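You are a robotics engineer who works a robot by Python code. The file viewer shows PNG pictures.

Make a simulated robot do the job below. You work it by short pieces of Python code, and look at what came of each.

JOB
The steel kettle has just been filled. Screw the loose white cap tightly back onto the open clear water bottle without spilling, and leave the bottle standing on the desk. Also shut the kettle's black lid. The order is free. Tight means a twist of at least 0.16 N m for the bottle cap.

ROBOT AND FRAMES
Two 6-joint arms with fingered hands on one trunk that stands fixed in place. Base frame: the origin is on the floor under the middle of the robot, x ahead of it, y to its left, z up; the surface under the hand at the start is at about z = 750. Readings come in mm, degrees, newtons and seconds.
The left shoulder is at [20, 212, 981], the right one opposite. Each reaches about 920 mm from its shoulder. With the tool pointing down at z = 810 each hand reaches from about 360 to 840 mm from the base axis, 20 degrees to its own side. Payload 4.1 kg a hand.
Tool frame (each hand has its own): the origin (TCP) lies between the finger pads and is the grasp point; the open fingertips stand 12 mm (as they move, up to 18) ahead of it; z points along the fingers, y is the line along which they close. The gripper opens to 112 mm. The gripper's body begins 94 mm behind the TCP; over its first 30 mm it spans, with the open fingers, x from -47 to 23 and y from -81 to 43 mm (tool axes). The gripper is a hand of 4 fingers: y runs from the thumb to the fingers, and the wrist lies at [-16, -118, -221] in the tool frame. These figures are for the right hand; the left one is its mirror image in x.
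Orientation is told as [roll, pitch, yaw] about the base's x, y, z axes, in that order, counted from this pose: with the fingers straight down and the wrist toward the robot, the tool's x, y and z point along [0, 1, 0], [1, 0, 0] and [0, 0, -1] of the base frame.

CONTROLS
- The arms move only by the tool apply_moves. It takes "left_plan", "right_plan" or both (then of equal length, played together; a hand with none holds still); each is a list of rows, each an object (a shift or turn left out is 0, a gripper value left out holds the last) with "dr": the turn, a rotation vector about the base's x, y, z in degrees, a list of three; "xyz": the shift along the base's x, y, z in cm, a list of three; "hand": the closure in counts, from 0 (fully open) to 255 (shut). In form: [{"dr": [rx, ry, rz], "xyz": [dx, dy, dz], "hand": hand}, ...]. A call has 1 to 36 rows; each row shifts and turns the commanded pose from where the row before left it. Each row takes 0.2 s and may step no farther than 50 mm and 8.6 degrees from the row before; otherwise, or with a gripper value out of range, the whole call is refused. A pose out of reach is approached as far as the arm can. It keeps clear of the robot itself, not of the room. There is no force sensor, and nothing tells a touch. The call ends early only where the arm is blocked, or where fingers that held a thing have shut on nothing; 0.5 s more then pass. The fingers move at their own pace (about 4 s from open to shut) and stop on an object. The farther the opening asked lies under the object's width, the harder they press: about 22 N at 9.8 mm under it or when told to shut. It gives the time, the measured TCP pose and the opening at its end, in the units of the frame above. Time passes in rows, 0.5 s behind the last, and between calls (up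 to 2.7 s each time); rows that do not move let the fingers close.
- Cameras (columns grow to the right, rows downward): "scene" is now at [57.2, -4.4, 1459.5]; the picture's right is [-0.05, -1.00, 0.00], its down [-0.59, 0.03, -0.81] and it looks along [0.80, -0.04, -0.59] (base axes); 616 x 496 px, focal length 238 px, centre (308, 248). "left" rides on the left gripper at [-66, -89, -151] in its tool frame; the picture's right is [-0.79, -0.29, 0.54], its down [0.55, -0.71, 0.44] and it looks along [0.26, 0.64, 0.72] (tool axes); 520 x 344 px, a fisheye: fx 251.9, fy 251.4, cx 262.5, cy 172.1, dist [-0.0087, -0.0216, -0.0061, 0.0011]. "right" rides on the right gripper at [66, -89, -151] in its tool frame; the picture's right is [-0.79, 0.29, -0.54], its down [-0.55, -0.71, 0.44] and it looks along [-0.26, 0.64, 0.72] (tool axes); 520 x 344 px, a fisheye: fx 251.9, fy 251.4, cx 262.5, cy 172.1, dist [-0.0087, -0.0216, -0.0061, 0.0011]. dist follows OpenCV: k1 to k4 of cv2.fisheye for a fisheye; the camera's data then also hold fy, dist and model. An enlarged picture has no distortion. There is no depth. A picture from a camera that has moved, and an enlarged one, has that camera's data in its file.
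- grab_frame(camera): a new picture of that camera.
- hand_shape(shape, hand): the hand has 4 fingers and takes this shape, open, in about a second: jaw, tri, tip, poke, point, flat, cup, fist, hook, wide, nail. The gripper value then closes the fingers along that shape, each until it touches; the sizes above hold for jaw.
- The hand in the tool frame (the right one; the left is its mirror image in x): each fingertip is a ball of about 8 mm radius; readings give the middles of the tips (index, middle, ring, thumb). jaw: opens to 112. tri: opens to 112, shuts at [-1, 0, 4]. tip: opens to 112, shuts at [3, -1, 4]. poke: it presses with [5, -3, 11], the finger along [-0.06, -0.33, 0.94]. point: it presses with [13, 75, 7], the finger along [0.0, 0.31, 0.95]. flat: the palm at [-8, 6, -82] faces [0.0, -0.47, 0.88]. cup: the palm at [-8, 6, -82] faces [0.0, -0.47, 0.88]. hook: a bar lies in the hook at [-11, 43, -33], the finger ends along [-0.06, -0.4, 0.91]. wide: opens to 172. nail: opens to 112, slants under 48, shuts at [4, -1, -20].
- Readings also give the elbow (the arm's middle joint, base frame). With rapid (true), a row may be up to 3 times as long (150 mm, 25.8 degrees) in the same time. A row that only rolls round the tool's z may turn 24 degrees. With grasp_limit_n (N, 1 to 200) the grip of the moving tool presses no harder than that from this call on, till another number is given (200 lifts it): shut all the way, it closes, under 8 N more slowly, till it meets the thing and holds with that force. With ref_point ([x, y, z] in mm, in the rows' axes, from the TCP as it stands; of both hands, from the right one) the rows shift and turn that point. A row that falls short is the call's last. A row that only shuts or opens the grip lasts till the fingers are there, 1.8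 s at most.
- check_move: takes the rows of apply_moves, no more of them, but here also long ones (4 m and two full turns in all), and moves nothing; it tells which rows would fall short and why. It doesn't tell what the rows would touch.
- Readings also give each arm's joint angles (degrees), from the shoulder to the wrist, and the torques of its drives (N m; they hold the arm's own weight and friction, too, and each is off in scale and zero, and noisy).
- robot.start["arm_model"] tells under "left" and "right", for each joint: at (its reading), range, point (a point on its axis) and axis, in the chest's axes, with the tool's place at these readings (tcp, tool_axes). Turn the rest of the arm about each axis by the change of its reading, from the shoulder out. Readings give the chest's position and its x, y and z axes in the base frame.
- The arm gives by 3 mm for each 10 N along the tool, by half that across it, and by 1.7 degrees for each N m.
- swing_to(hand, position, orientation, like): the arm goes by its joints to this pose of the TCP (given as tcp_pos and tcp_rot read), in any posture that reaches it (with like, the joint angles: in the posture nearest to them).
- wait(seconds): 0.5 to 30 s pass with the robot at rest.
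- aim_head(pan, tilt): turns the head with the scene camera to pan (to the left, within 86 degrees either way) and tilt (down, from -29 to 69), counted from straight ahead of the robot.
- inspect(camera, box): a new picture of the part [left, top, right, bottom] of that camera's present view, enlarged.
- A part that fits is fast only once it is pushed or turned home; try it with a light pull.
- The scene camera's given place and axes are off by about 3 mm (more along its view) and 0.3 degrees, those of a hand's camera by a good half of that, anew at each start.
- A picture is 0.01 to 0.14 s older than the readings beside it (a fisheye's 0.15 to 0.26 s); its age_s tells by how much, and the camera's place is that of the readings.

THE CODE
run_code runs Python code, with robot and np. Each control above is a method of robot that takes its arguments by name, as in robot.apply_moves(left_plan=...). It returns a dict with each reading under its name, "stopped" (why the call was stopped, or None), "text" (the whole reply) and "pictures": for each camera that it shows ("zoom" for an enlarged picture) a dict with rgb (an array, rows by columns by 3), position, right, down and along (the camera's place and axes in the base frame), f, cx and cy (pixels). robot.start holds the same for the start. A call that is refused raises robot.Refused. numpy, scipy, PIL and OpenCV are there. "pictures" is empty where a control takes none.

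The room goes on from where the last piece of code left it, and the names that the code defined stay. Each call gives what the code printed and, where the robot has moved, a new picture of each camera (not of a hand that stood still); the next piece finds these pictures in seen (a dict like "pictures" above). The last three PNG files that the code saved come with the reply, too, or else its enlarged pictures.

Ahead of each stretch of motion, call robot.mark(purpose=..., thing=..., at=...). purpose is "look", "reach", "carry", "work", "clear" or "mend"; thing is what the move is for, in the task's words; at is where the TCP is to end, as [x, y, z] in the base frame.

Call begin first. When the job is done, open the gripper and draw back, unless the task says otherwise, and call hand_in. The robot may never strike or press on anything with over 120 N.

Request:
begin()

```text
The code runs in /workdir/runs/start0.
time: 0.0
left_tcp_pos: [451.2, 111.5, 1130.6]
left_tcp_rot: [-0.1, -0.1, -11.5]
left_grip_width: 111.6
left_shape: jaw
left_fingertips: [[-11.8, 63.1, 3.7], [10.7, 64.0, 4.3], [34.4, 63.9, -0.2], [0.6, -64.5, 1.9]]
left_joint angles: [-37.7, 6.2, 0.0, 106.6, -39.7, 49.7, 41.3]
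left_joint torques: [-3.65, -7.49, 0.14, -7.84, -1.13, -0.7, 0.02]
left_elbow: [78.7, 296.1, 1342.6]
right_tcp_pos: [464.2, -283.9, 1190.1]
right_tcp_rot: [-0.1, 0.0, -11.6]
right_grip_width: 111.6
right_shape: jaw
right_fingertips: [[12.7, 62.9, 4.1], [-11.3, 64.0, 4.0], [-33.6, 64.7, 0.1], [-0.3, -63.6, 1.7]]
right_joint angles: [-23.0, 1.6, 0.0, 92.9, -40.9, 63.5, 39.4]
right_joint torques: [-2.04, -6.31, 0.33, -6.04, -1.46, -1.18, 0.07]
right_elbow: [62.9, -323.5, 1334.7]
chest position: [-0.4, 0.1, 980.4]
chest axes: [[1.0, 0.0, 0.0], [0.0, 1.0, 0.0], [0.0, 0.0, 1.0]]
head pan, tilt: [-2.9, 36.3]
at 0 s; pictures: scene, right, left
```

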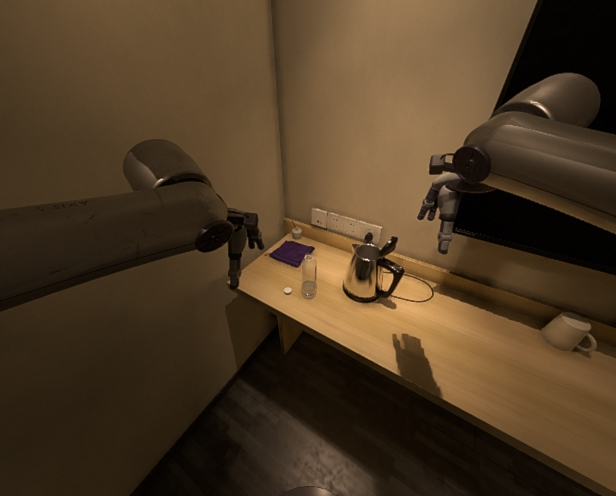

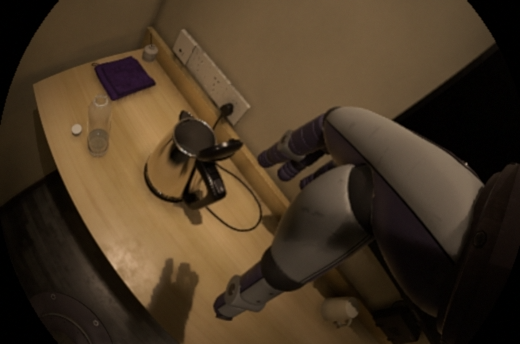

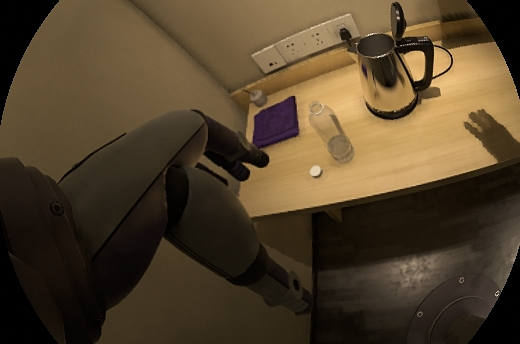

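```python
import json
print(robot.start.keys())
print(json.dumps(robot.start["arm_model"],default=str))
for k,p in robot.start["pictures"].items():
    print(k,{a:(b if a!='rgb' else b.shape) for a,b in p.items()})
z1=robot.inspect(camera="scene",box=[265,225,345,305])
z2=robot.inspect(camera="scene",box=[330,220,420,310])
z3=robot.inspect(camera="scene",box=[220,180,460,380])
for z in (z1,z2,z3):
    print({a:(b if a!='rgb' else b.shape) for a,b in z['pictures']['zoom'].items()})
print(z1['text'])
```

```text
dict_keys(['stopped', 'text', 'time', 'left_tcp_pos', 'left_tcp_rot', 'left_grip_width', 'left_shape', 'left_fingertips', 'left_joint angles', 'left_joint torques', 'left_elbow', 'right_tcp_pos', 'right_tcp_rot', 'right_grip_width', 'right_shape', 'right_fingertips', 'right_joint angles', 'right_joint torques', 'right_elbow', 'chest position', 'chest axes', 'head pan, tilt', 'pictures', 'arm_model'])
{"left": {"at": [-37.69, 6.17, 0.0, 106.65, -39.74, 49.74, 41.27], "range": [[-129.0, 129.0], [-84.0, 118.0], [0.0, 0.0], [2.0, 147.0], [-164.0, 164.0], [-115.0, 115.0], [-172.0, 172.0]], "point": [[20.0, 156.6, -151.4], [20.0, 211.9, 0.0], [29.5, 243.1, 106.8], [80.2, 293.8, 359.9], [156.9, 237.7, 379.0], [337.9, 150.7, 371.1], [379.2, 142.3, 315.2]], "axis": [[0.0, 0.3429, 0.9394], [0.6114, 0.7434, -0.2714], [0.0, 0.0, 0.0], [0.6114, 0.7434, -0.2714], [-0.7294, 0.6623, 0.171], [0.6663, 0.6313, 0.3969], [-0.5897, 0.1202, 0.7987]], "slides": [false, false, false, false, false, false, false], "tcp": [450.4, 110.9, 149.8], "tool_axes": [[0.1997, 0.9799, 0.0], [0.9799, -0.1997, 0.0], [0.0, 0.0, -1.0]]}, "right": {"at": [-22.98, 1.61, 0.0, 92.89, -40.93, 63.49, 39.38], "range": [[-129.0, 129.0], [-84.0, 118.0], [0.0, 0.0], [2.0, 147.0], [-164.0, 164.0], [-115.0, 115.0], [-172.0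, 172.0]], "point": [[20.0, -156.6, -151.4], [20.0, -211.9, 0.0], [22.9, -249.0, 105.3], [63.1, -322.0, 354.8], [148.2, -298.1, 394.6], [344.8, -276.9, 429.9], [386.1, -285.3, 374.0]], "axis": [[0.0, 0.3429, -0.9394], [-0.3903, 0.8649, 0.3157], [0.0, 0.0, 0.0], [-0.3903, 0.8649, 0.3157], [0.9178, 0.3925, 0.0597], [-0.3423, 0.8585, -0.3818], [0.5896, -0.1202, -0.7987]], "slides": [false, false, false, false, false, false, false], "tcp": [463.9, -284.3, 208.5], "tool_axes": [[0.1997, 0.9799, 0.0], [0.9799, -0.1997, -0.0001], [-0.0001, 0.0, -1.0]]}}
scene {'position': array([  57.2,   -4.4, 1459.5]), 'right': array([-0.0508, -0.9987,  0.    ]), 'down': array([-0.5919,  0.0301, -0.8055]), 'along': array([ 0.8044, -0.0409, -0.5926]), 'f': 238.5, 'cx': 308.0, 'cy': 248.0, 'age_s': 0.049, 'rgb': (496, 616, 3)}
right {'position': array([ 390.4, -202.5, 1338.9]), 'right': array([ 0.1237, -0.8337,  0.5382]), 'down': array([-0.8066, -0.4004, -0.4348]), 'along': array([ 0.578 , -0.3804, -0.722 ]), 'f': 251.9, 'cx': 262.5, 'cy': 172.1, 'fy': 251.4, 'dist': array([-0.0087, -0.0216, -0.0061,  0.0011]), 'model': 'fisheye', 'age_s': 0.194, 'rgb': (344, 520, 3)}
left {'position': array([ 348.8,   63.5, 1281.5]), 'right': array([-0.4382, -0.7197, -0.5385]), 'down': array([-0.5858,  0.6829, -0.4363]), 'along': array([ 0.6818,  0.1243, -0.7209]), 'f': 251.9, 'cx': 262.5, 'cy': 172.1, 'fy': 251.4, 'dist': array([-0.0087, -0.0216, -0.0061,  0.0011]), 'model': 'fisheye', 'age_s': 0.204, 'rgb': (344, 520, 3)}
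{'position': array([  57.2,   -4.4, 1459.5]), 'right': array([-0.0508, -0.9987,  0.    ]), 'down': array([-0.5919,  0.0301, -0.8055]), 'along': array([ 0.8044, -0.0409, -0.5926]), 'f': 1478.8, 'cx': 326.6, 'cy': 142.6, 'age_s': 0.049, 'rgb': (496, 616, 3)}
{'position': array([  57.2,   -4.4, 1459.5]), 'right': array([-0.0508, -0.9987,  0.    ]), 'down': array([-0.5919,  0.0301, -0.8055]), 'along': array([ 0.8044, -0.0409, -0.5926]), 'f': 1314.5, 'cx': -61.2, 'cy': 154.3, 'age_s': 0.049, 'rgb': (496, 616, 3)}
{'position': array([  57.2,   -4.4, 1459.5]), 'right': array([-0.0508, -0.9987,  0.    ]), 'down': array([-0.5919,  0.0301, -0.8055]), 'along': array([ 0.8044, -0.0409, -0.5926]), 'f': 591.5, 'cx': 228.6, 'cy': 168.6, 'age_s': 0.049, 'rgb': (496, 616, 3)}
6.20 times; it has an f, cx and cy of its own
at 0 s; pictures: 002_zoom.png, 003_zoom.png, 004_zoom.png
```

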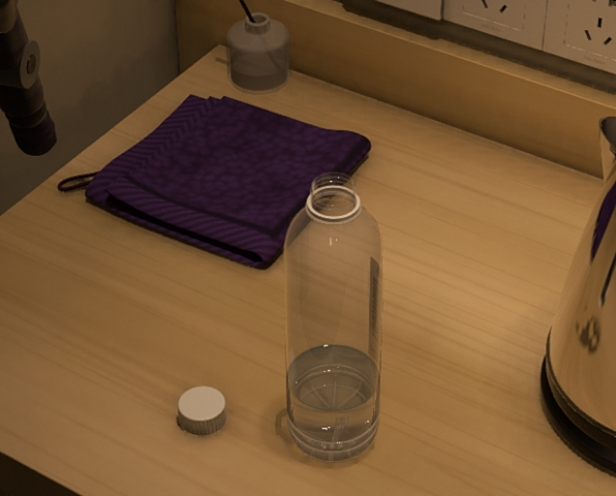

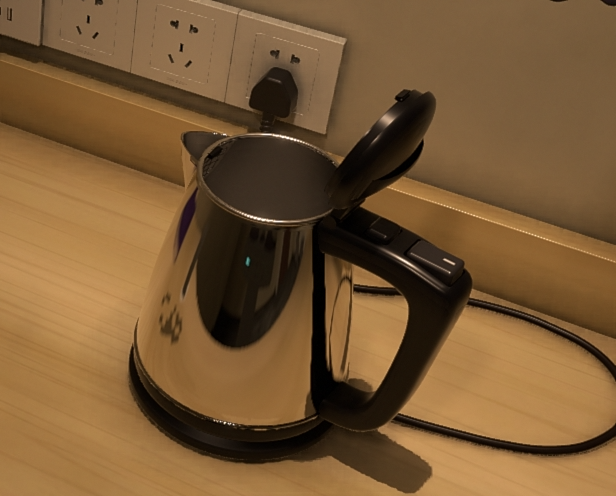

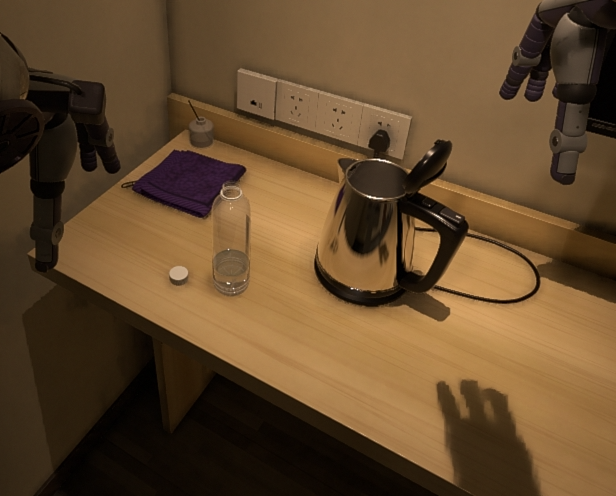

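```python
from PIL import Image
import cv2
def Z(cam,box):
    return robot.inspect(camera=cam,box=box)['pictures']['zoom']
def info(p): print({a:(b if a!='rgb' else b.shape) for a,b in p.items()})
S1=z1['pictures']['zoom'];S2=z2['pictures']['zoom'];S3=z3['pictures']['zoom']
L1=Z('left',[280,90,380,190]); R1=Z('right',[50,85,130,165]); 
info(L1);info(R1)
def save(p,name,s=2):
    im=p['rgb'] if isinstance(p,dict) else p
    Image.fromarray(im).resize((im.shape[1]*s,im.shape[0]*s),Image.LANCZOS).save(name)
save(L1,'a.png');save(R1,'b.png');save(S1,'c.png')
```

```text
{'position': array([ 348.8,   63.5, 1281.5]), 'right': array([-0.4382, -0.7197, -0.5385]), 'down': array([-0.5858,  0.6829, -0.4363]), 'along': array([ 0.6818,  0.1243, -0.7209]), 'f': 1135.0, 'cx': -79.5, 'cy': 425.8, 'age_s': 0.204, 'rgb': (520, 520, 3)}
{'position': array([ 390.4, -202.5, 1338.9]), 'right': array([ 0.1237, -0.8337,  0.5382]), 'down': array([-0.8066, -0.4004, -0.4348]), 'along': array([ 0.578 , -0.3804, -0.722 ]), 'f': 766.9, 'cx': 967.5, 'cy': 470.6, 'age_s': 0.194, 'rgb': (520, 520, 3)}
at 0 s; pictures: a.png, b.png, c.png
```

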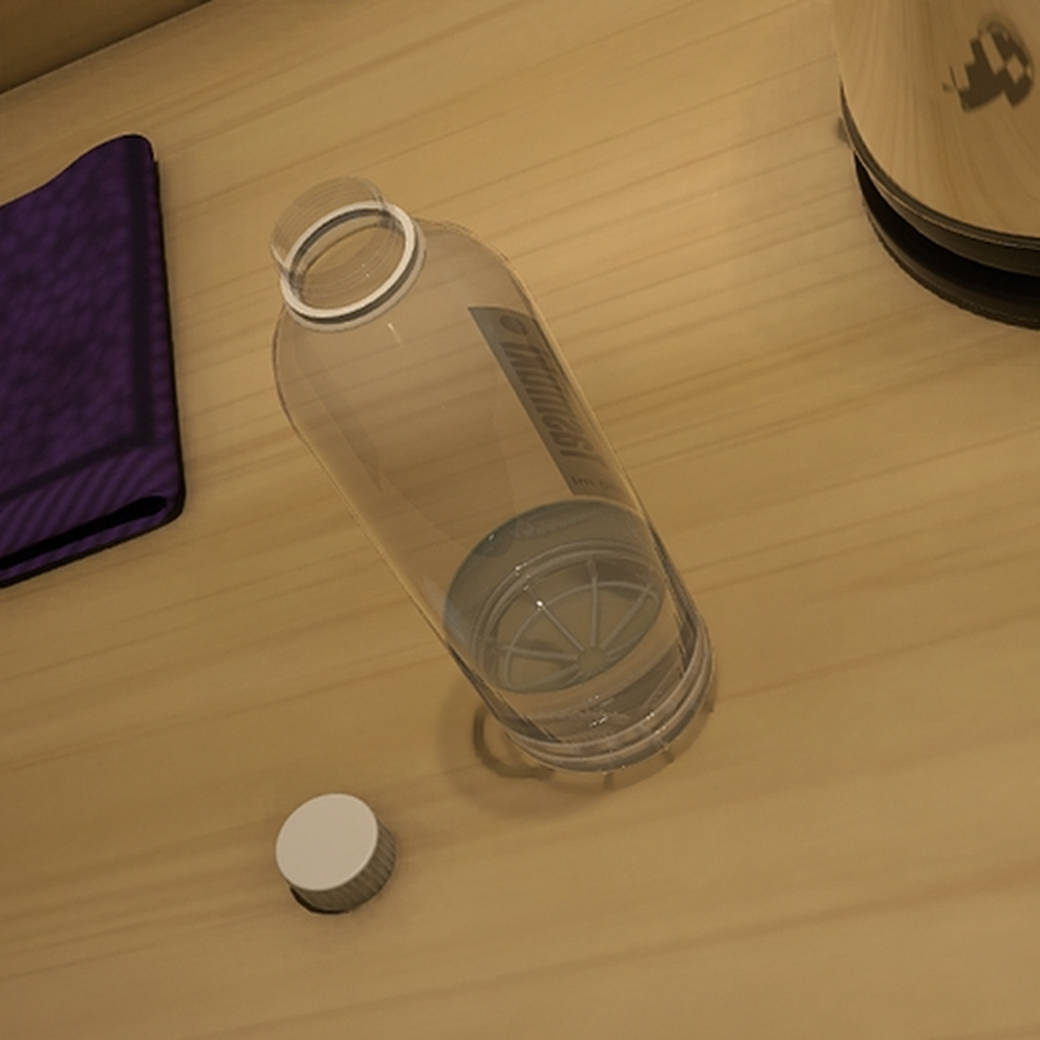

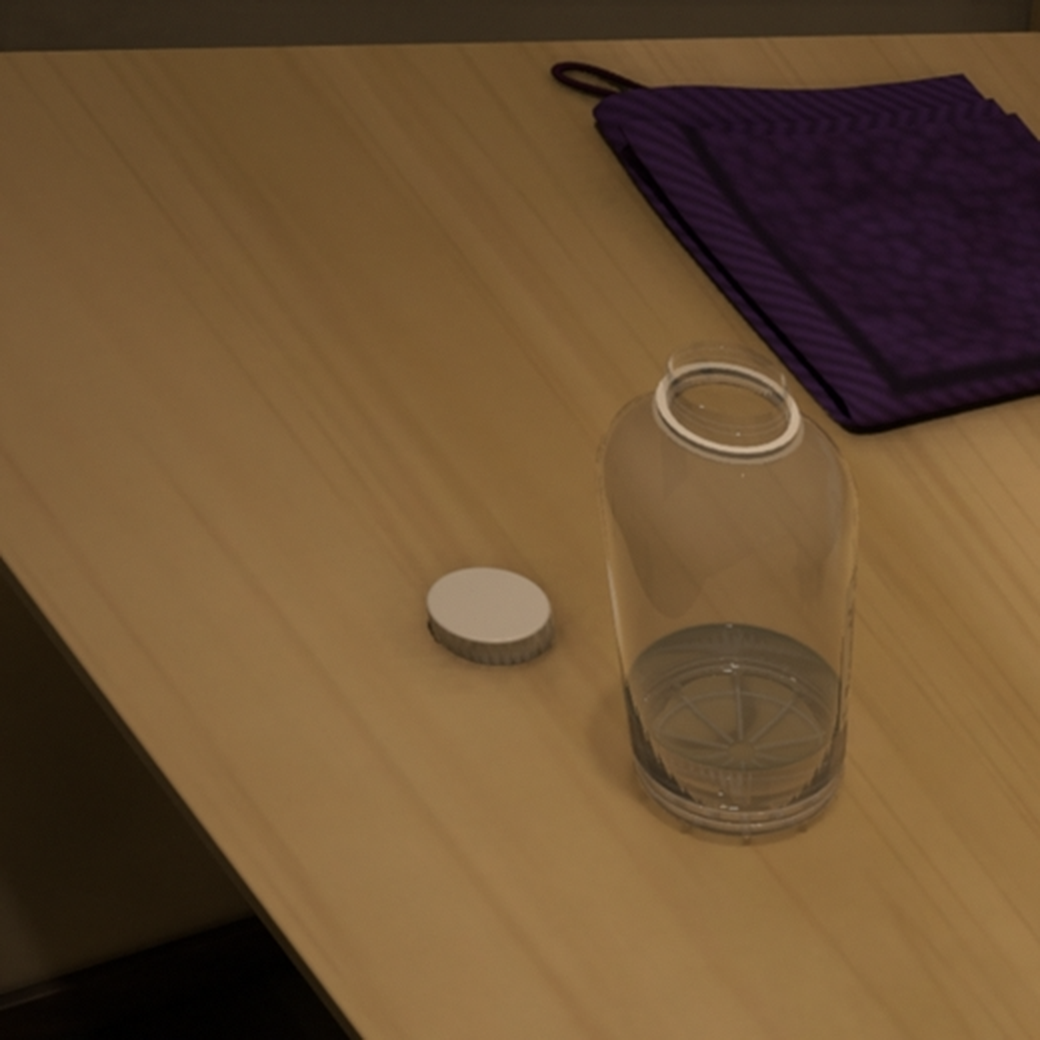

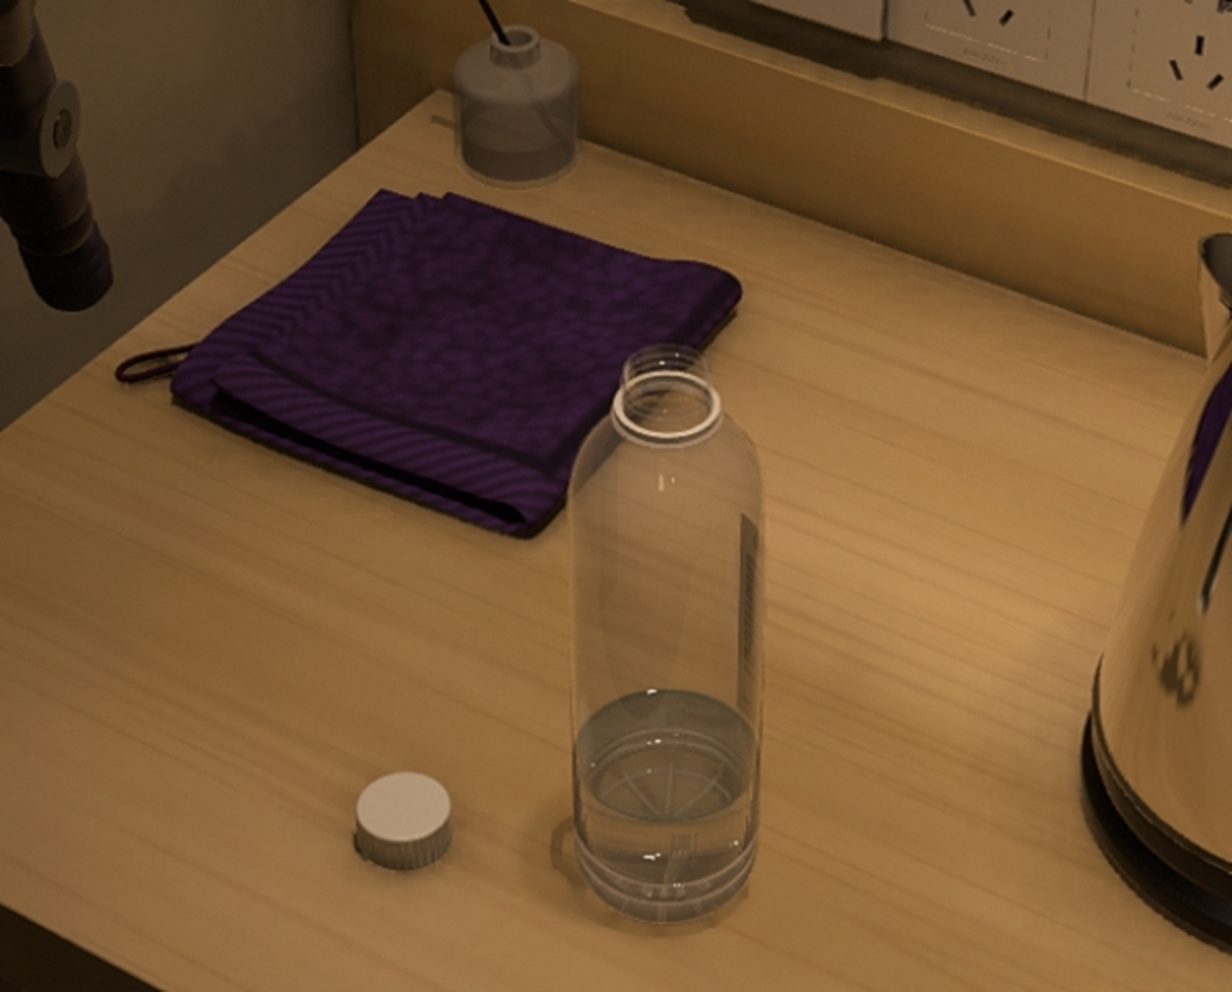

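```python
def ray(p,u,v):
    if p.get('model')=='fisheye':
        K=np.array([[p['f'],0,p['cx']],[0,p['fy'],p['cy']],[0,0,1]])
        x,y=cv2.fisheye.undistortPoints(np.array([[[u,v]]],float),K,np.array(p['dist'],float))[0,0]
    else:
        x=(u-p['cx'])/p['f'];y=(v-p['cy'])/p['f']
    d=x*np.array(p['right'])+y*np.array(p['down'])+np.array(p['along'])
    return np.array(p['position'],float),d/np.linalg.norm(d)
def proj(p,P):
    P=np.atleast_2d(P).astype(float)-p['position']
    c=np.stack([P@p['right'],P@p['down'],P@p['along']],1)
    if p.get('model')=='fisheye':
        r=np.hypot(c[:,0],c[:,1]);th=np.arctan2(r,c[:,2]);k=p['dist']
        td=th*(1+k[0]*th**2+k[1]*th**4+k[2]*th**6+k[3]*th**8)
        return np.stack([p['cx']+p['f']*td*c[:,0]/r,p['cy']+p['fy']*td*c[:,1]/r],1)
    return np.stack([p['cx']+p['f']*c[:,0]/c[:,2],p['cy']+p['f']*c[:,1]/c[:,2]],1)
def tri(obs):
    A=np.zeros((3,3));b=np.zeros(3);rs=[ray(*o) for o in obs]
    for o,d in rs:
        M=np.eye(3)-np.outer(d,d);A+=M;b+=M@o
    P=np.linalg.solve(A,b)
    return P.round(1),[round(float(np.linalg.norm(np.cross(P-o,d))),1) for o,d in rs]
def onz(p,u,v,z):
    o,d=ray(p,u,v);return (o+d*(z-o[2])/d[2]).round(1)
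print('cap top',tri([(L1,327/2,842/2),(R1,489/2,604/2),(S1,403.5/2,806/2)]))
print('ring',tri([(L1,348/2,261/2),(R1,728/2,408/2),(S1,667/2,404/2)]))
print('mouth',tri([(L1,328/2,229/2),(R1,727/2,378/2),(S1,666/2,371/2)]))
print('bottom',tri([(L1,592/2,659/2),(R1,741/2,751/2),(S1,667/2,822/2)]))
print('cloth corner',tri([(L1,183/2,510/2),(R1,857/2,431/2),(S1,529/2,537/2)]))
print(onz(S1,357/2,806/2,765),onz(S1,450/2,806/2,765))
print(onz(S1,570/2,520/2,890),onz(S1,765/2,520/2,890))
L2=Z('left',[335,0,465,130]); R2=Z('right',[135,95,255,215])
save(L2,'a.png');save(R2,'b.png');save(S2,'c.png')
```

```text
cap top (array([706. ,  41.8, 779.8]), [2.6, 0.9, 2.6])
ring (array([691.8, -38.3, 946.5]), [3.8, 0.9, 4.4])
mouth (array([692. , -38.1, 957.3]), [4.1, 0.9, 4.7])
bottom (array([688.8, -38.9, 784.7]), [3.6, 2.0, 4.0])
cloth corner (array([8.451e+02, 7.000e-01, 7.667e+02]), [3.5, 0.4, 3.3])
[724.1  56.5 765. ] [722.6  26.8 765. ]
[715.4 -13.4 890. ] [712.5 -70.6 890. ]
at 0 s; pictures: a.png, b.png, c.png
```

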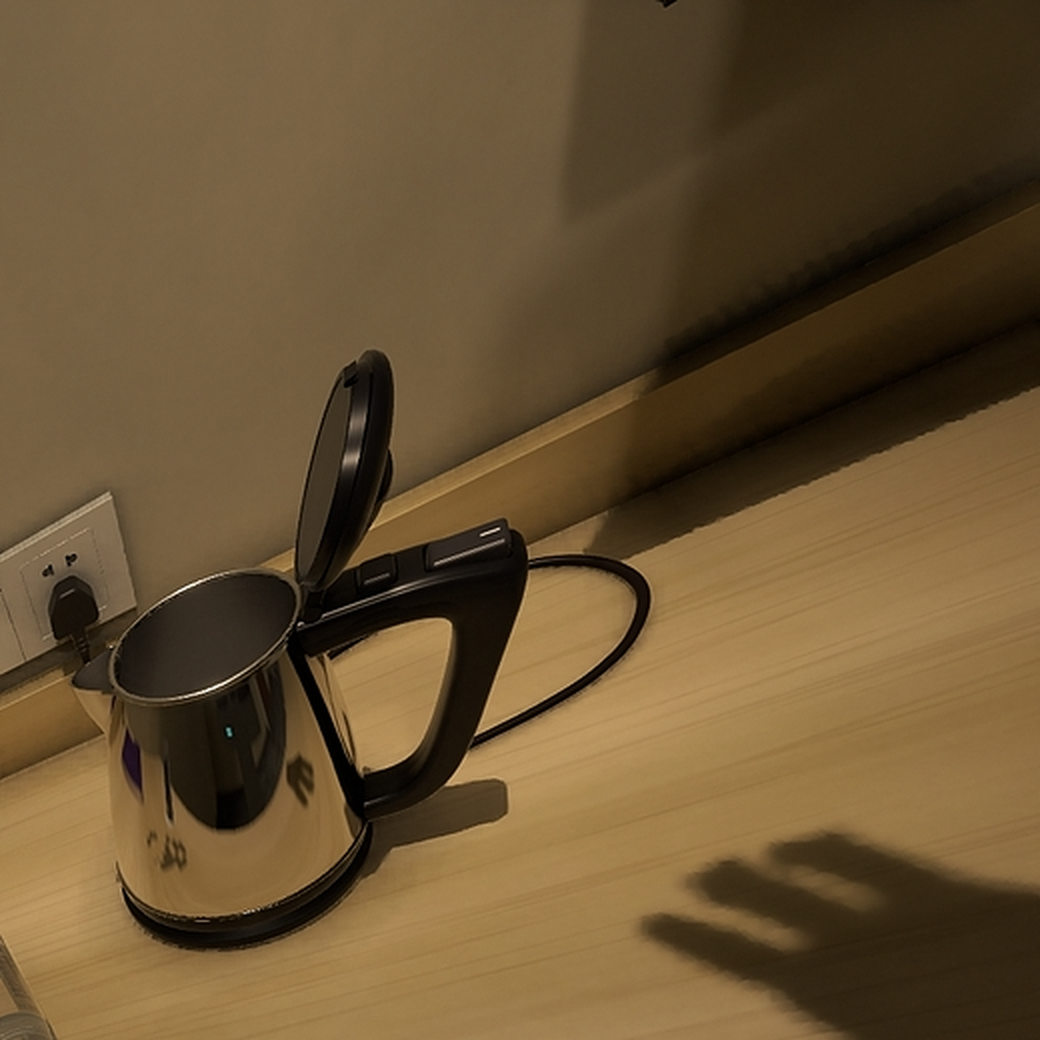

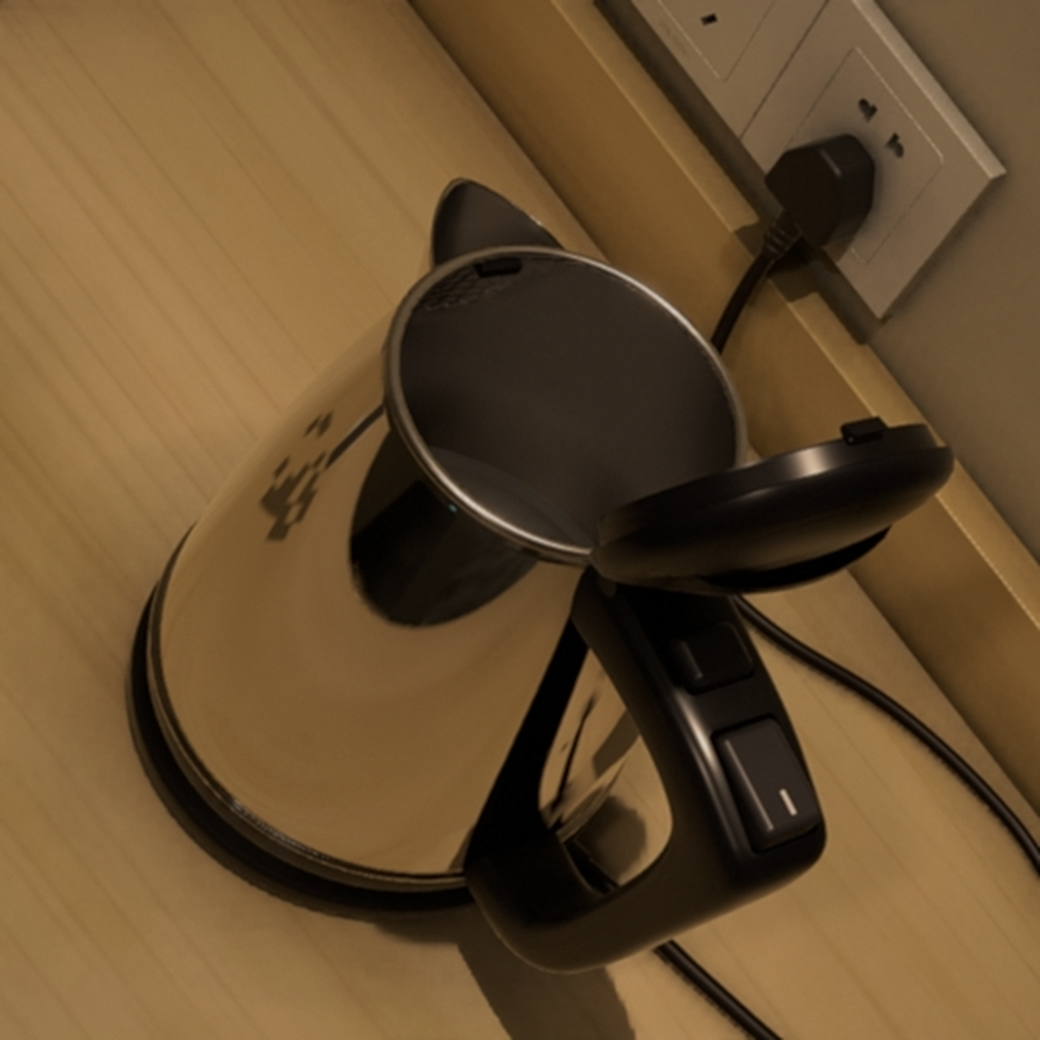

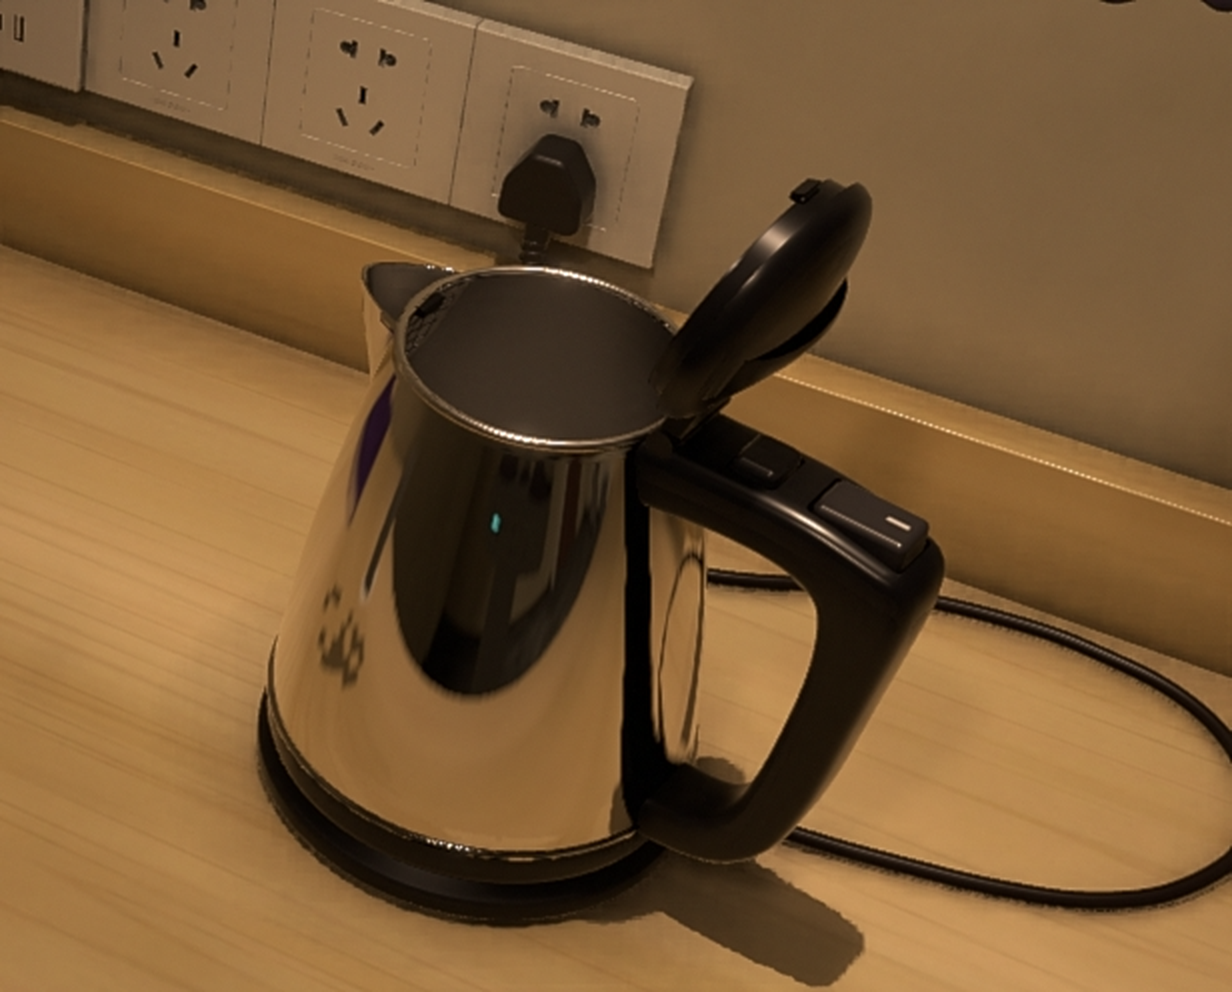

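```python
from scipy.optimize import least_squares
from scipy.spatial.transform import Rotation as Rot
F={'cap':[(L1,327,842),(R1,489,604),(S1,403.5,806)],
'ring':[(L1,348,261),(R1,728,408),(S1,667,404)],
'mouth':[(L1,328,229),(R1,727,378),(S1,666,371)],
'bottom':[(L1,592,659),(R1,741,751),(S1,667,822)],
'sockTR':[(L2,110,492),(R2,1005,173),(S2,692,77)],
'sockBR':[(L2,136,607),(R2,879,316),(S2,652,267)],
'hl':[(L2,48,570),(R2,867,108),(S2,549,107)],
'hr':[(L2,71,559),(R2,895,145),(S2,591,119)],
'mark':[(L2,490,532),(R2,787,802),(S2,898,523)],
'latch':[(L2,350,374),(R2,864,430),(S2,805,190)],
'spout':[(L2,72,682),(R2,459,179),(S2,364,268)]}
F={k:[(p,(u+.5)/2-.5,(v+.5)/2-.5) for p,u,v in o] for k,o in F.items()}
for k,o in F.items(): print(k,tri(o))
def adj(p,c):
    q=dict(p);R=Rot.from_rotvec(np.radians(c[3:6])).as_matrix()
    q['position']=p['position']+c[:3]
    for a in('right','down','along'): q[a]=R@p[a]
    return q
keys=list(F)
def res(x):
    C=x[:18].reshape(3,6);P=x[18:].reshape(-1,3);r=[]
    for k,Pk in zip(keys,P):
        for i,(p,u,v) in enumerate(F[k]):
            r+=list((proj(adj(p,C[i]),Pk)[0]-[u,v])/0.7)
    for i,s in enumerate([.55,.55,1]):
        r+=list(C[i,:3]/(2.5*s))+list(C[i,3:]/(.25*s))
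    r+=list((P[1,:2]-P[3,:2])/0.7)
    return np.array(r)
x0=np.r_[np.zeros(18),np.concatenate([tri(F[k])[0] for k in keys])]
s=least_squares(res,x0);print(s.cost)
C0=s.x[:18].reshape(3,6);print(C0.round(2))
cov=np.linalg.inv(s.jac.T@s.jac);sd=np.sqrt(np.diag(cov))[18:].reshape(-1,3)
for k,P,e in zip(keys,s.x[18:].reshape(-1,3),sd):print(k,P.round(1),e.round(1))
```

```text
cap (array([705.9,  41.9, 780.1]), [2.6, 1.0, 2.6])
ring (array([691.7, -38.2, 946.8]), [3.8, 0.9, 4.3])
mouth (array([692. , -38.1, 957.6]), [4.1, 1.0, 4.7])
bottom (array([688.8, -38.8, 785.1]), [3.5, 2.0, 3.9])
sockTR (array([ 899.7, -355.6,  930.8]), [3.7, 2.6, 6.2])
sockBR (array([ 893.7, -351.5,  847. ]), [4.3, 2.5, 6.6])
hl (array([ 920. , -309. ,  907.7]), [3.1, 2.1, 5.2])
hr (array([ 911.4, -322.9,  906.6]), [3.7, 2.3, 5.9])
mark (array([ 627.8, -331.6,  944.7]), [3.4, 2.0, 5.3])
latch (array([ 666.9, -297.7, 1037.4]), [3.3, 2.3, 5.4])
spout (array([ 763. , -200.7,  945.6]), [3.8, 1.0, 4.7])
23.123013554542336
[[-0.24  0.15  2.18  0.09  0.04  0.05]
 [ 0.72 -0.53 -0.73 -0.1  -0.06 -0.1 ]
 [-1.59  1.24 -4.81  0.04  0.13  0.16]]
cap [714.7  44.8 765.3] [3.  1.5 4.1]
ring [697.7 -37.3 938.3] [2.6 1.3 2.7]
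mouth [698.2 -37.1 949. ] [2.5 1.2 2.6]
bottom [697.2 -37.6 770.5] [2.7 1.4 3.9]
sockTR [ 905.4 -357.6  924.7] [5.  2.7 3.8]
sockBR [ 900.6 -354.2  839.2] [5.  2.8 4.5]
hl [ 927.7 -311.3  899.8] [5.1 2.4 3.9]
hr [ 918.2 -325.   899.6] [5.1 2.5 3.9]
mark [ 630.2 -333.3  939.5] [2.3 2.1 2.9]
latch [ 668.8 -298.4 1033.7] [2.5 1.9 2.3]
spout [ 769.7 -201.9  938. ] [3.2 1.6 3. ]
at 0 s; pictures: none, as the robot has not moved
```

```python
aL1,aL2=adj(L1,C0[0]),adj(L2,C0[0]);aR1,aR2=adj(R1,C0[1]),adj(R2,C0[1]);aS1,aS2,aS3=[adj(p,C0[2]) for p in(S1,S2,S3)]
rim=[(aL2,[(111,670),(130,627),(180,590),(245,570),(285,578),(302,605),(280,645),(230,683),(165,703),(125,695)]),
(aR2,[(392,370),(410,300),(460,260),(530,250),(620,273),(700,340),(742,430),(560,553),(480,515),(420,450)]),
(aS2,[(399,340),(420,297),(470,274),(530,268),(600,283),(660,318),(640,436),(560,444),(480,428),(420,388)])]
def rr(x):
    r=[]
    for p,pts in rim:
        for u,v in pts:
            o,d=ray(p,u/2-.25,v/2-.25);P=o+d*(x[2]-o[2])/d[2];r.append(np.linalg.norm(P[:2]-x[:2])-x[3])
    return r
s=least_squares(rr,[715,-250,940,50]);print('rim',s.x.round(1),np.abs(s.fun).max())
print('desk front',onz(aS3,60,272,751),onz(aS3,250,368,751),onz(aS3,480,490,751))
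print('desk left',onz(aS3,65,222,751),onz(aS3,185,128,751))
print('desk back',onz(aS3,250,153,751),onz(aS3,600,272,751))
L3=Z('left',[375,0,435,60]); R3=Z('right',[185,125,250,190]); S4=Z('scene',[365,230,410,275])
save(L3,'a.png');save(R3,'b.png');save(S4,'c.png')
```

```text
rim [ 719.1 -250.4  938.1   47.1] 1.4141994389992263
desk front [738.4 237.8 751. ] [544.4 -55.6 751. ] [ 369.4 -308.   751. ]
desk left [860.5 250.8 751. ] [1161.5   40.5  751. ]
desk back [1058.5  -95.3  751. ] [ 696.  -634.9  751. ]
at 0 s; pictures: a.png, b.png, c.png
```

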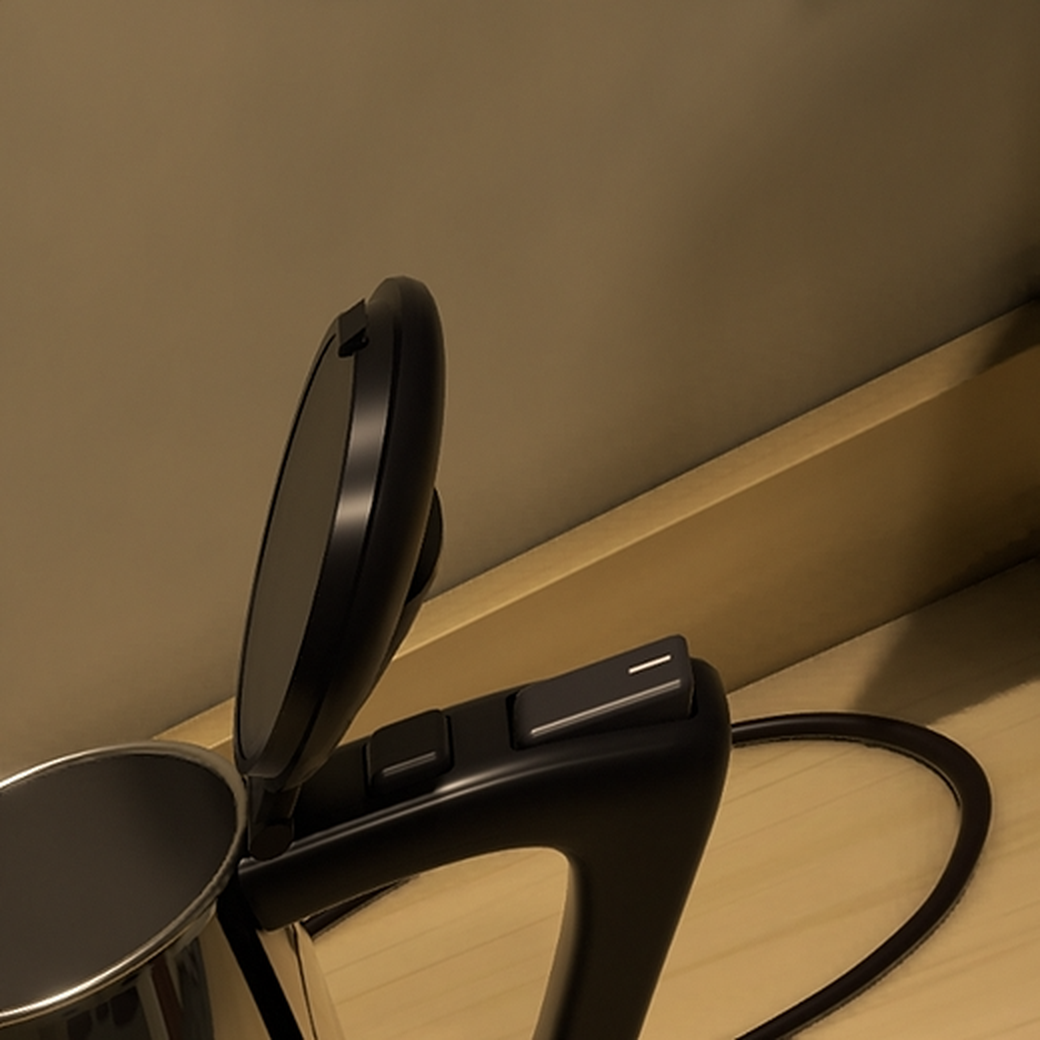

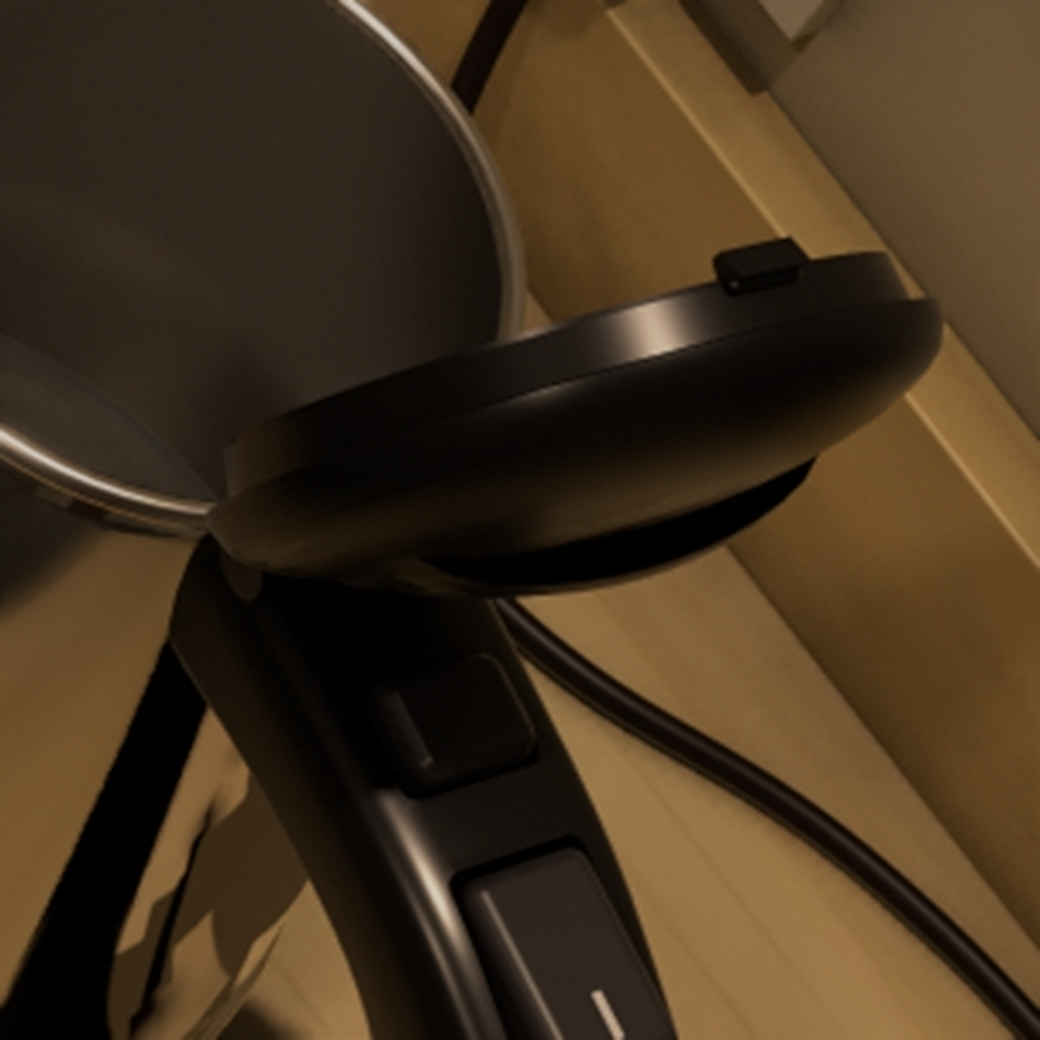

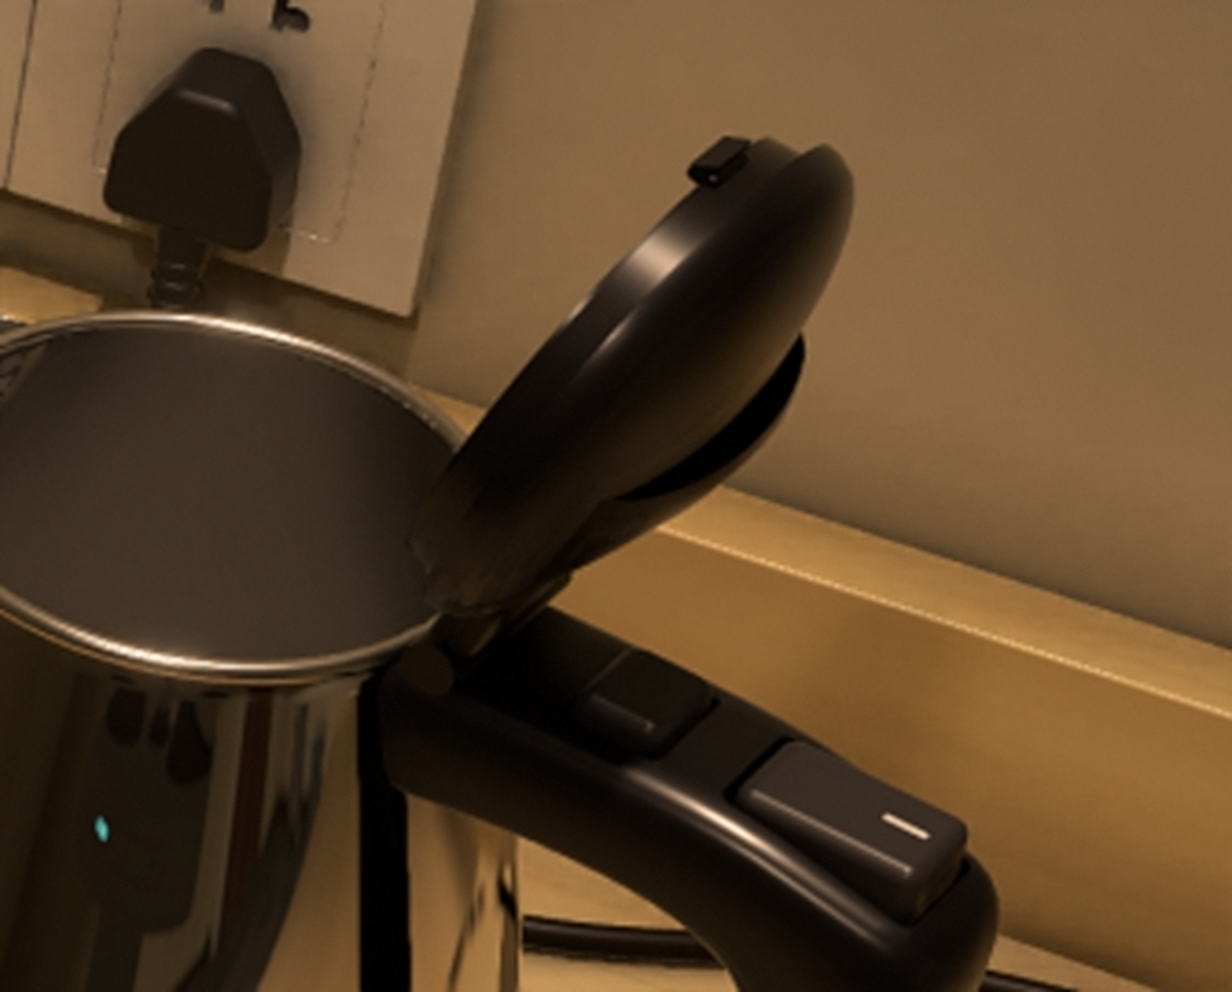

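```python
aL3,aR3,aS4=adj(L3,C0[0]),adj(R3,C0[1]),adj(S4,C0[2])
def t2(obs): return tri([(p,u/2-.25,v/2-.25) for p,u,v in obs])
KC=np.array([719.1,-250.4,938.1]);az=np.radians(43.3);ku=np.array([np.cos(az),np.sin(az),0]);kv=np.array([-ku[1],ku[0],0]);ez=np.array([0,0,1.])
def kl(P): d=np.array(P)-KC;return np.array([d@ku,d@kv,d[2]]).round(1)
h=t2([(aL3,270,838),(aR3,243,580),(aS4,428,670)]);print('hinge end',h,kl(h[0]))
h=t2([(aL3,364,342),(aR3,735,286),(aS4,708,181)]);print('latch',h,kl(h[0]))
def mid(p,u,v):
    o,d=ray(p,u/2,v/2);t=((KC-o)@kv)/(d@kv);return kl(o+t*d),round(float(d@ku),2)
for uv in[(400,277),(430,300),(444,380),(436,485),(443,530),(435,580),(400,650),(340,740)]:print('L',uv,mid(aL3,*uv))
for uv in[(825,143),(853,190),(830,280),(800,335),(805,360),(770,440),(680,510),(570,578)]:print('S',uv,mid(aS4,*uv))
AM=robot.start['arm_model'];CH=np.array(robot.start['chest position'])
def fk(side,q,full=False):
    m=AM[side];R=np.eye(3);t=np.zeros(3);pts=[];axs=[]
    for i in range(7):
        p=np.array(m['point'][i]);a=np.array(m['axis'][i])
        pts.append(R@p+t+CH);axs.append(R@a)
        Ri=Rot.from_rotvec(a*np.radians(q[i]-m['at'][i])).as_matrix()
        t=R@(p-Ri@p)+t;R=R@Ri
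    P=R@np.array(m['tcp'])+t+CH;T=R@np.array(m['tool_axes']).T
    return (P,T,np.array(pts),np.array(axs)) if full else (P,T)
T0=np.array([[0,1,0],[1,0,0],[0,0,-1.]]).T
def rpy2T(r): return Rot.from_euler('xyz',r,degrees=True).as_matrix()@T0
def T2rpy(T): return Rot.from_matrix(T@T0.T).as_euler('xyz',degrees=True)
def ik(side,P,T,q0):
    m=AM[side];idx=[0,1,3,4,5,6];rg=np.array(m['range'])[idx]
    def f(x):
        q=np.zeros(7);q[idx]=x;p,t=fk(side,q)
        return np.r_[p-P,200*Rot.from_matrix(t@T.T).as_rotvec()]
    s=least_squares(f,np.clip(np.array(q0)[idx],rg[:,0]+.01,rg[:,1]-.01),bounds=(rg[:,0],rg[:,1]))
    q=np.zeros(7);q[idx]=s.x;return q,np.linalg.norm(s.fun)
qL=robot.start['left_joint angles'];qR=robot.start['right_joint angles']
for yaw in range(50,-100,-10):
    q,e=ik('left',np.array([698,-37,950]),rpy2T([0,0,yaw]),qL);print(yaw,q.round(0),round(e,1),fk('left',q,True)[2][3].round(0))
for yaw in (0,-20,-40):
    q,e=ik('left',np.array([715,45,765]),rpy2T([0,0,yaw]),qL);print('cap',yaw,q.round(0),round(e,1))
```

```text
hinge end (array([ 669. , -273.4,  940. ]), [1.4, 1.3, 0.2]) [-52.2  17.6   1.9]
latch (array([ 664.9, -296.3, 1032.6]), [0.2, 0.2, 0.3]) [-70.9   3.8  94.5]
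L (400, 277) (array([-77.1,   0. , 100.9]), -0.04)
L (430, 300) (array([-81.8,   0. ,  94.3]), -0.05)
L (444, 380) (array([-84.2,   0. ,  78.5]), -0.05)
L (436, 485) (array([-83.2,  -0. ,  58.5]), -0.05)
L (443, 530) (array([-84.5,  -0. ,  48.6]), -0.05)
L (435, 580) (array([-83.3,   0. ,  38.5]), -0.05)
L (400, 650) (array([-77.2,   0. ,  25.7]), -0.04)
L (340, 740) (array([-65.8,   0. ,   9.2]), -0.02)
S (825, 143) (array([-84.2,   0. , 105.3]), 0.29)
S (853, 190) (array([-89.7,  -0. ,  99.9]), 0.28)
S (830, 280) (array([-89.9,  -0. ,  84.5]), 0.28)
S (800, 335) (array([-87.8,  -0. ,  73.8]), 0.28)
S (805, 360) (array([-89.5,   0. ,  70.2]), 0.28)
S (770, 440) (array([-87.6,  -0. ,  54.8]), 0.28)
S (680, 510) (array([-77.3,   0. ,  36.3]), 0.28)
S (570, 578) (array([-63.5,   0. ,  15.8]), 0.3)
50 [-36.  79.   0.  23. -54.  84.  89.] 20.4 [ 322.   21. 1089.]
40 [-35.  78.   0.  23. -53.  81.  79.] 9.1 [ 324.   25. 1091.]
30 [-34.  74.   0.  30. -52.  74.  73.] 0.0 [ 323.   39. 1114.]
20 [-33.  66.   0.  47. -53.  62.  71.] 0.0 [ 316.   70. 1158.]
10 [-32.  62.   0.  55. -51.  54.  64.] 0.0 [ 313.   89. 1177.]
0 [-31.  60.   0.  58. -48.  47.  53.] 0.0 [ 312.  103. 1187.]
-10 [-29.  59.   0.  58. -41.  43.  39.] 0.0 [ 312.  113. 1191.]
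-20 [-28.  59.   0.  55. -31.  41.  21.] 0.0 [ 316.  118. 1188.]
-30 [-27.  60.   0.  48. -19.  44.   2.] 0.0 [ 324.  120. 1178.]
-40 [-25.  63.   0.  38.  -9.  52. -16.] 0.0 [ 335.  117. 1158.]
-50 [-24.  73.   0.  13.  -1.  69. -30.] 0.4 [ 355.   97. 1100.]
-60 [-23.  73.   0.  12.   5.  71. -41.] 10.3 [ 358.  104. 1098.]
-70 [-22.  73.   0.  11.   9.  74. -51.] 21.6 [ 360.  109. 1095.]
-80 [-21.  73.   0.  10.  12.  77. -61.] 33.7 [ 362.  113. 1093.]
-90 [ -10.   73.    0.   17. -161.  -77.   98.] 43.5 [ 381.  178. 1069.]
cap 0 [-14.  65.   0.  80. -89.  24.  88.] 0.0
cap -20 [-13.  64.   0.  77. -65.  13.  47.] 0.0
cap -40 [  -1.   68.    0.   61. -164.  -24.  122.] 6.7
at 0 s; pictures: none, as the robot has not moved
```

```python
def sideT(azd,down=0):
    a=np.radians(azd);d=np.radians(down)
    z=np.array([np.cos(a)*np.cos(d),np.sin(a)*np.cos(d),-np.sin(d)]);y=np.array([np.sin(a),-np.cos(a),0]);return np.stack([np.cross(y,z),y,z],1)
def interp(P0,Ta,P1,Tb,n):
    rv=Rot.from_matrix(Tb@Ta.T).as_rotvec()
    return [(P0+(P1-P0)*i/n,Rot.from_rotvec(rv*i/n).as_matrix()@Ta) for i in range(1,n+1)]
def follow(side,q,poses):
    out=[]
    for P,T in poses:
        q,e=ik(side,P,T,q);out.append((q,e))
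    return out
Pr,Tr=fk('right',qR)
for yaw in (0,20,43):
  for (u,z,pit) in((-100,75,-35),(29,20,-15)):
    q,e=ik('right',KC+u*ku+z*ez,rpy2T([0,pit,yaw]),qR);print(yaw,u,q.round(0),round(e,1))
Pk,Tk=KC+29*ku+60*ez,rpy2T([0,-15,20]);qk,_=ik('right',Pk,Tk,qR)
for a in (10,30,45,60):
  for d in (0,20):
    T=sideT(a,d);B=np.array([698,-37,840.])
    o=follow('right',qk,interp(Pk,Tk,B-110*T[:,2],T,12)+interp(B-110*T[:,2],T,B,T,3))
    q,e=o[-1];pts=fk('right',q,True)[2]
    print(a,d,q.round(0),round(max(x[1] for x in o),1),'elbow',pts[3].round(0),'wrist',pts[5].round(0),'minq6',round(min(abs(x[0][5]) for x in o)))
```

```text
0 -100 [  1.  21.   0. 106.  15. -21. -33.] 0.0
0 29 [ -1.  40.   0.  88. -98.  13.  83.] 0.0
20 -100 [ 14.  22.   0. 110. -57. -29.  22.] 0.0
20 29 [ -3.  44.   0.  65.   0.  23. -26.] 0.0
43 -100 [ 20.  34.   0.  64.  58.  56. -96.] 0.0
43 29 [  2.  56.   0.  31.  22.  58. -58.] 0.0
10 0 [-27.  80.   0.  76.  52. -84.  53.] 0.0 elbow [ 351.  -61. 1065.] wrist [459.  41. 823.] minq6 4
10 20 [   7.   65.    0.  101.  164.   67. -111.] 143.0 elbow [ 370. -297. 1080.] wrist [ 463. -159.  845.] minq6 1
30 0 [   6.   73.    0.   96.  164.   82. -108.] 60.1 elbow [ 385. -272. 1034.] wrist [ 460. -129.  796.] minq6 10
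30 20 [-23.  64.   0.  94.  42. -61.  43.] 2.7 elbow [ 343. -128. 1148.] wrist [454. -41. 900.] minq6 1
45 0 [   5.   71.    0.   97.  164.   76. -106.] 12.2 elbow [ 382. -270. 1054.] wrist [ 463. -127.  818.] minq6 15
45 20 [   4.   61.    0.  100.  164.   53. -115.] 31.7 elbow [ 361. -286. 1113.] wrist [ 476. -148.  888.] minq6 7
60 0 [  8.  69.   0.  90. 147.  64. -97.] 0.0 elbow [ 376. -294. 1056.] wrist [ 485. -170.  824.] minq6 22
60 20 [   5.   59.    0.   96.  154.   45. -111.] 0.0 elbow [ 357. -292. 1120.] wrist [ 489. -163.  900.] minq6 15
at 0 s; pictures: none, as the robot has not moved
```

```python
robot.mark(purpose="reach",thing="kettle's black lid",at=list((KC-105*ku+82*ez).round(0)))
r=robot.hand_shape(shape="poke",hand="right")
print(r['text'])
```

```text
time: 1.6
left_tcp_pos: [451.2, 111.5, 1130.6]
left_tcp_rot: [-0.1, -0.1, -11.5]
left_grip_width: 111.6
left_shape: jaw
left_fingertips: [[-11.8, 63.1, 3.7], [10.7, 64.0, 4.3], [34.4, 63.9, -0.2], [0.6, -64.5, 1.9]]
left_joint angles: [-37.7, 6.2, 0.0, 106.6, -39.7, 49.7, 41.3]
left_joint torques: [-3.69, -7.59, 0.08, -7.93, -1.13, -0.69, 0.03]
left_elbow: [78.7, 296.1, 1342.6]
right_tcp_pos: [464.1, -283.9, 1190.1]
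right_tcp_rot: [-0.1, 0.0, -11.6]
right_grip_width: 0.1
right_shape: poke
right_fingertips: [[6.2, 5.1, 5.1], [-10.8, -13.7, -30.8], [-27.4, -18.1, -35.7], [12.5, 0.8, -42.5]]
right_joint angles: [-23.0, 1.6, 0.0, 92.9, -40.9, 63.5, 39.4]
right_joint torques: [-1.9, -6.57, 0.33, -6.05, -1.4, -0.99, 0.05]
right_elbow: [62.9, -323.5, 1334.7]
chest position: [-0.4, 0.1, 980.4]
chest axes: [[1.0, 0.0, 0.0], [0.0, 1.0, 0.0], [0.0, 0.0, 1.0]]
head pan, tilt: [-2.9, 36.3]
at 2 s; pictures: scene, right
```

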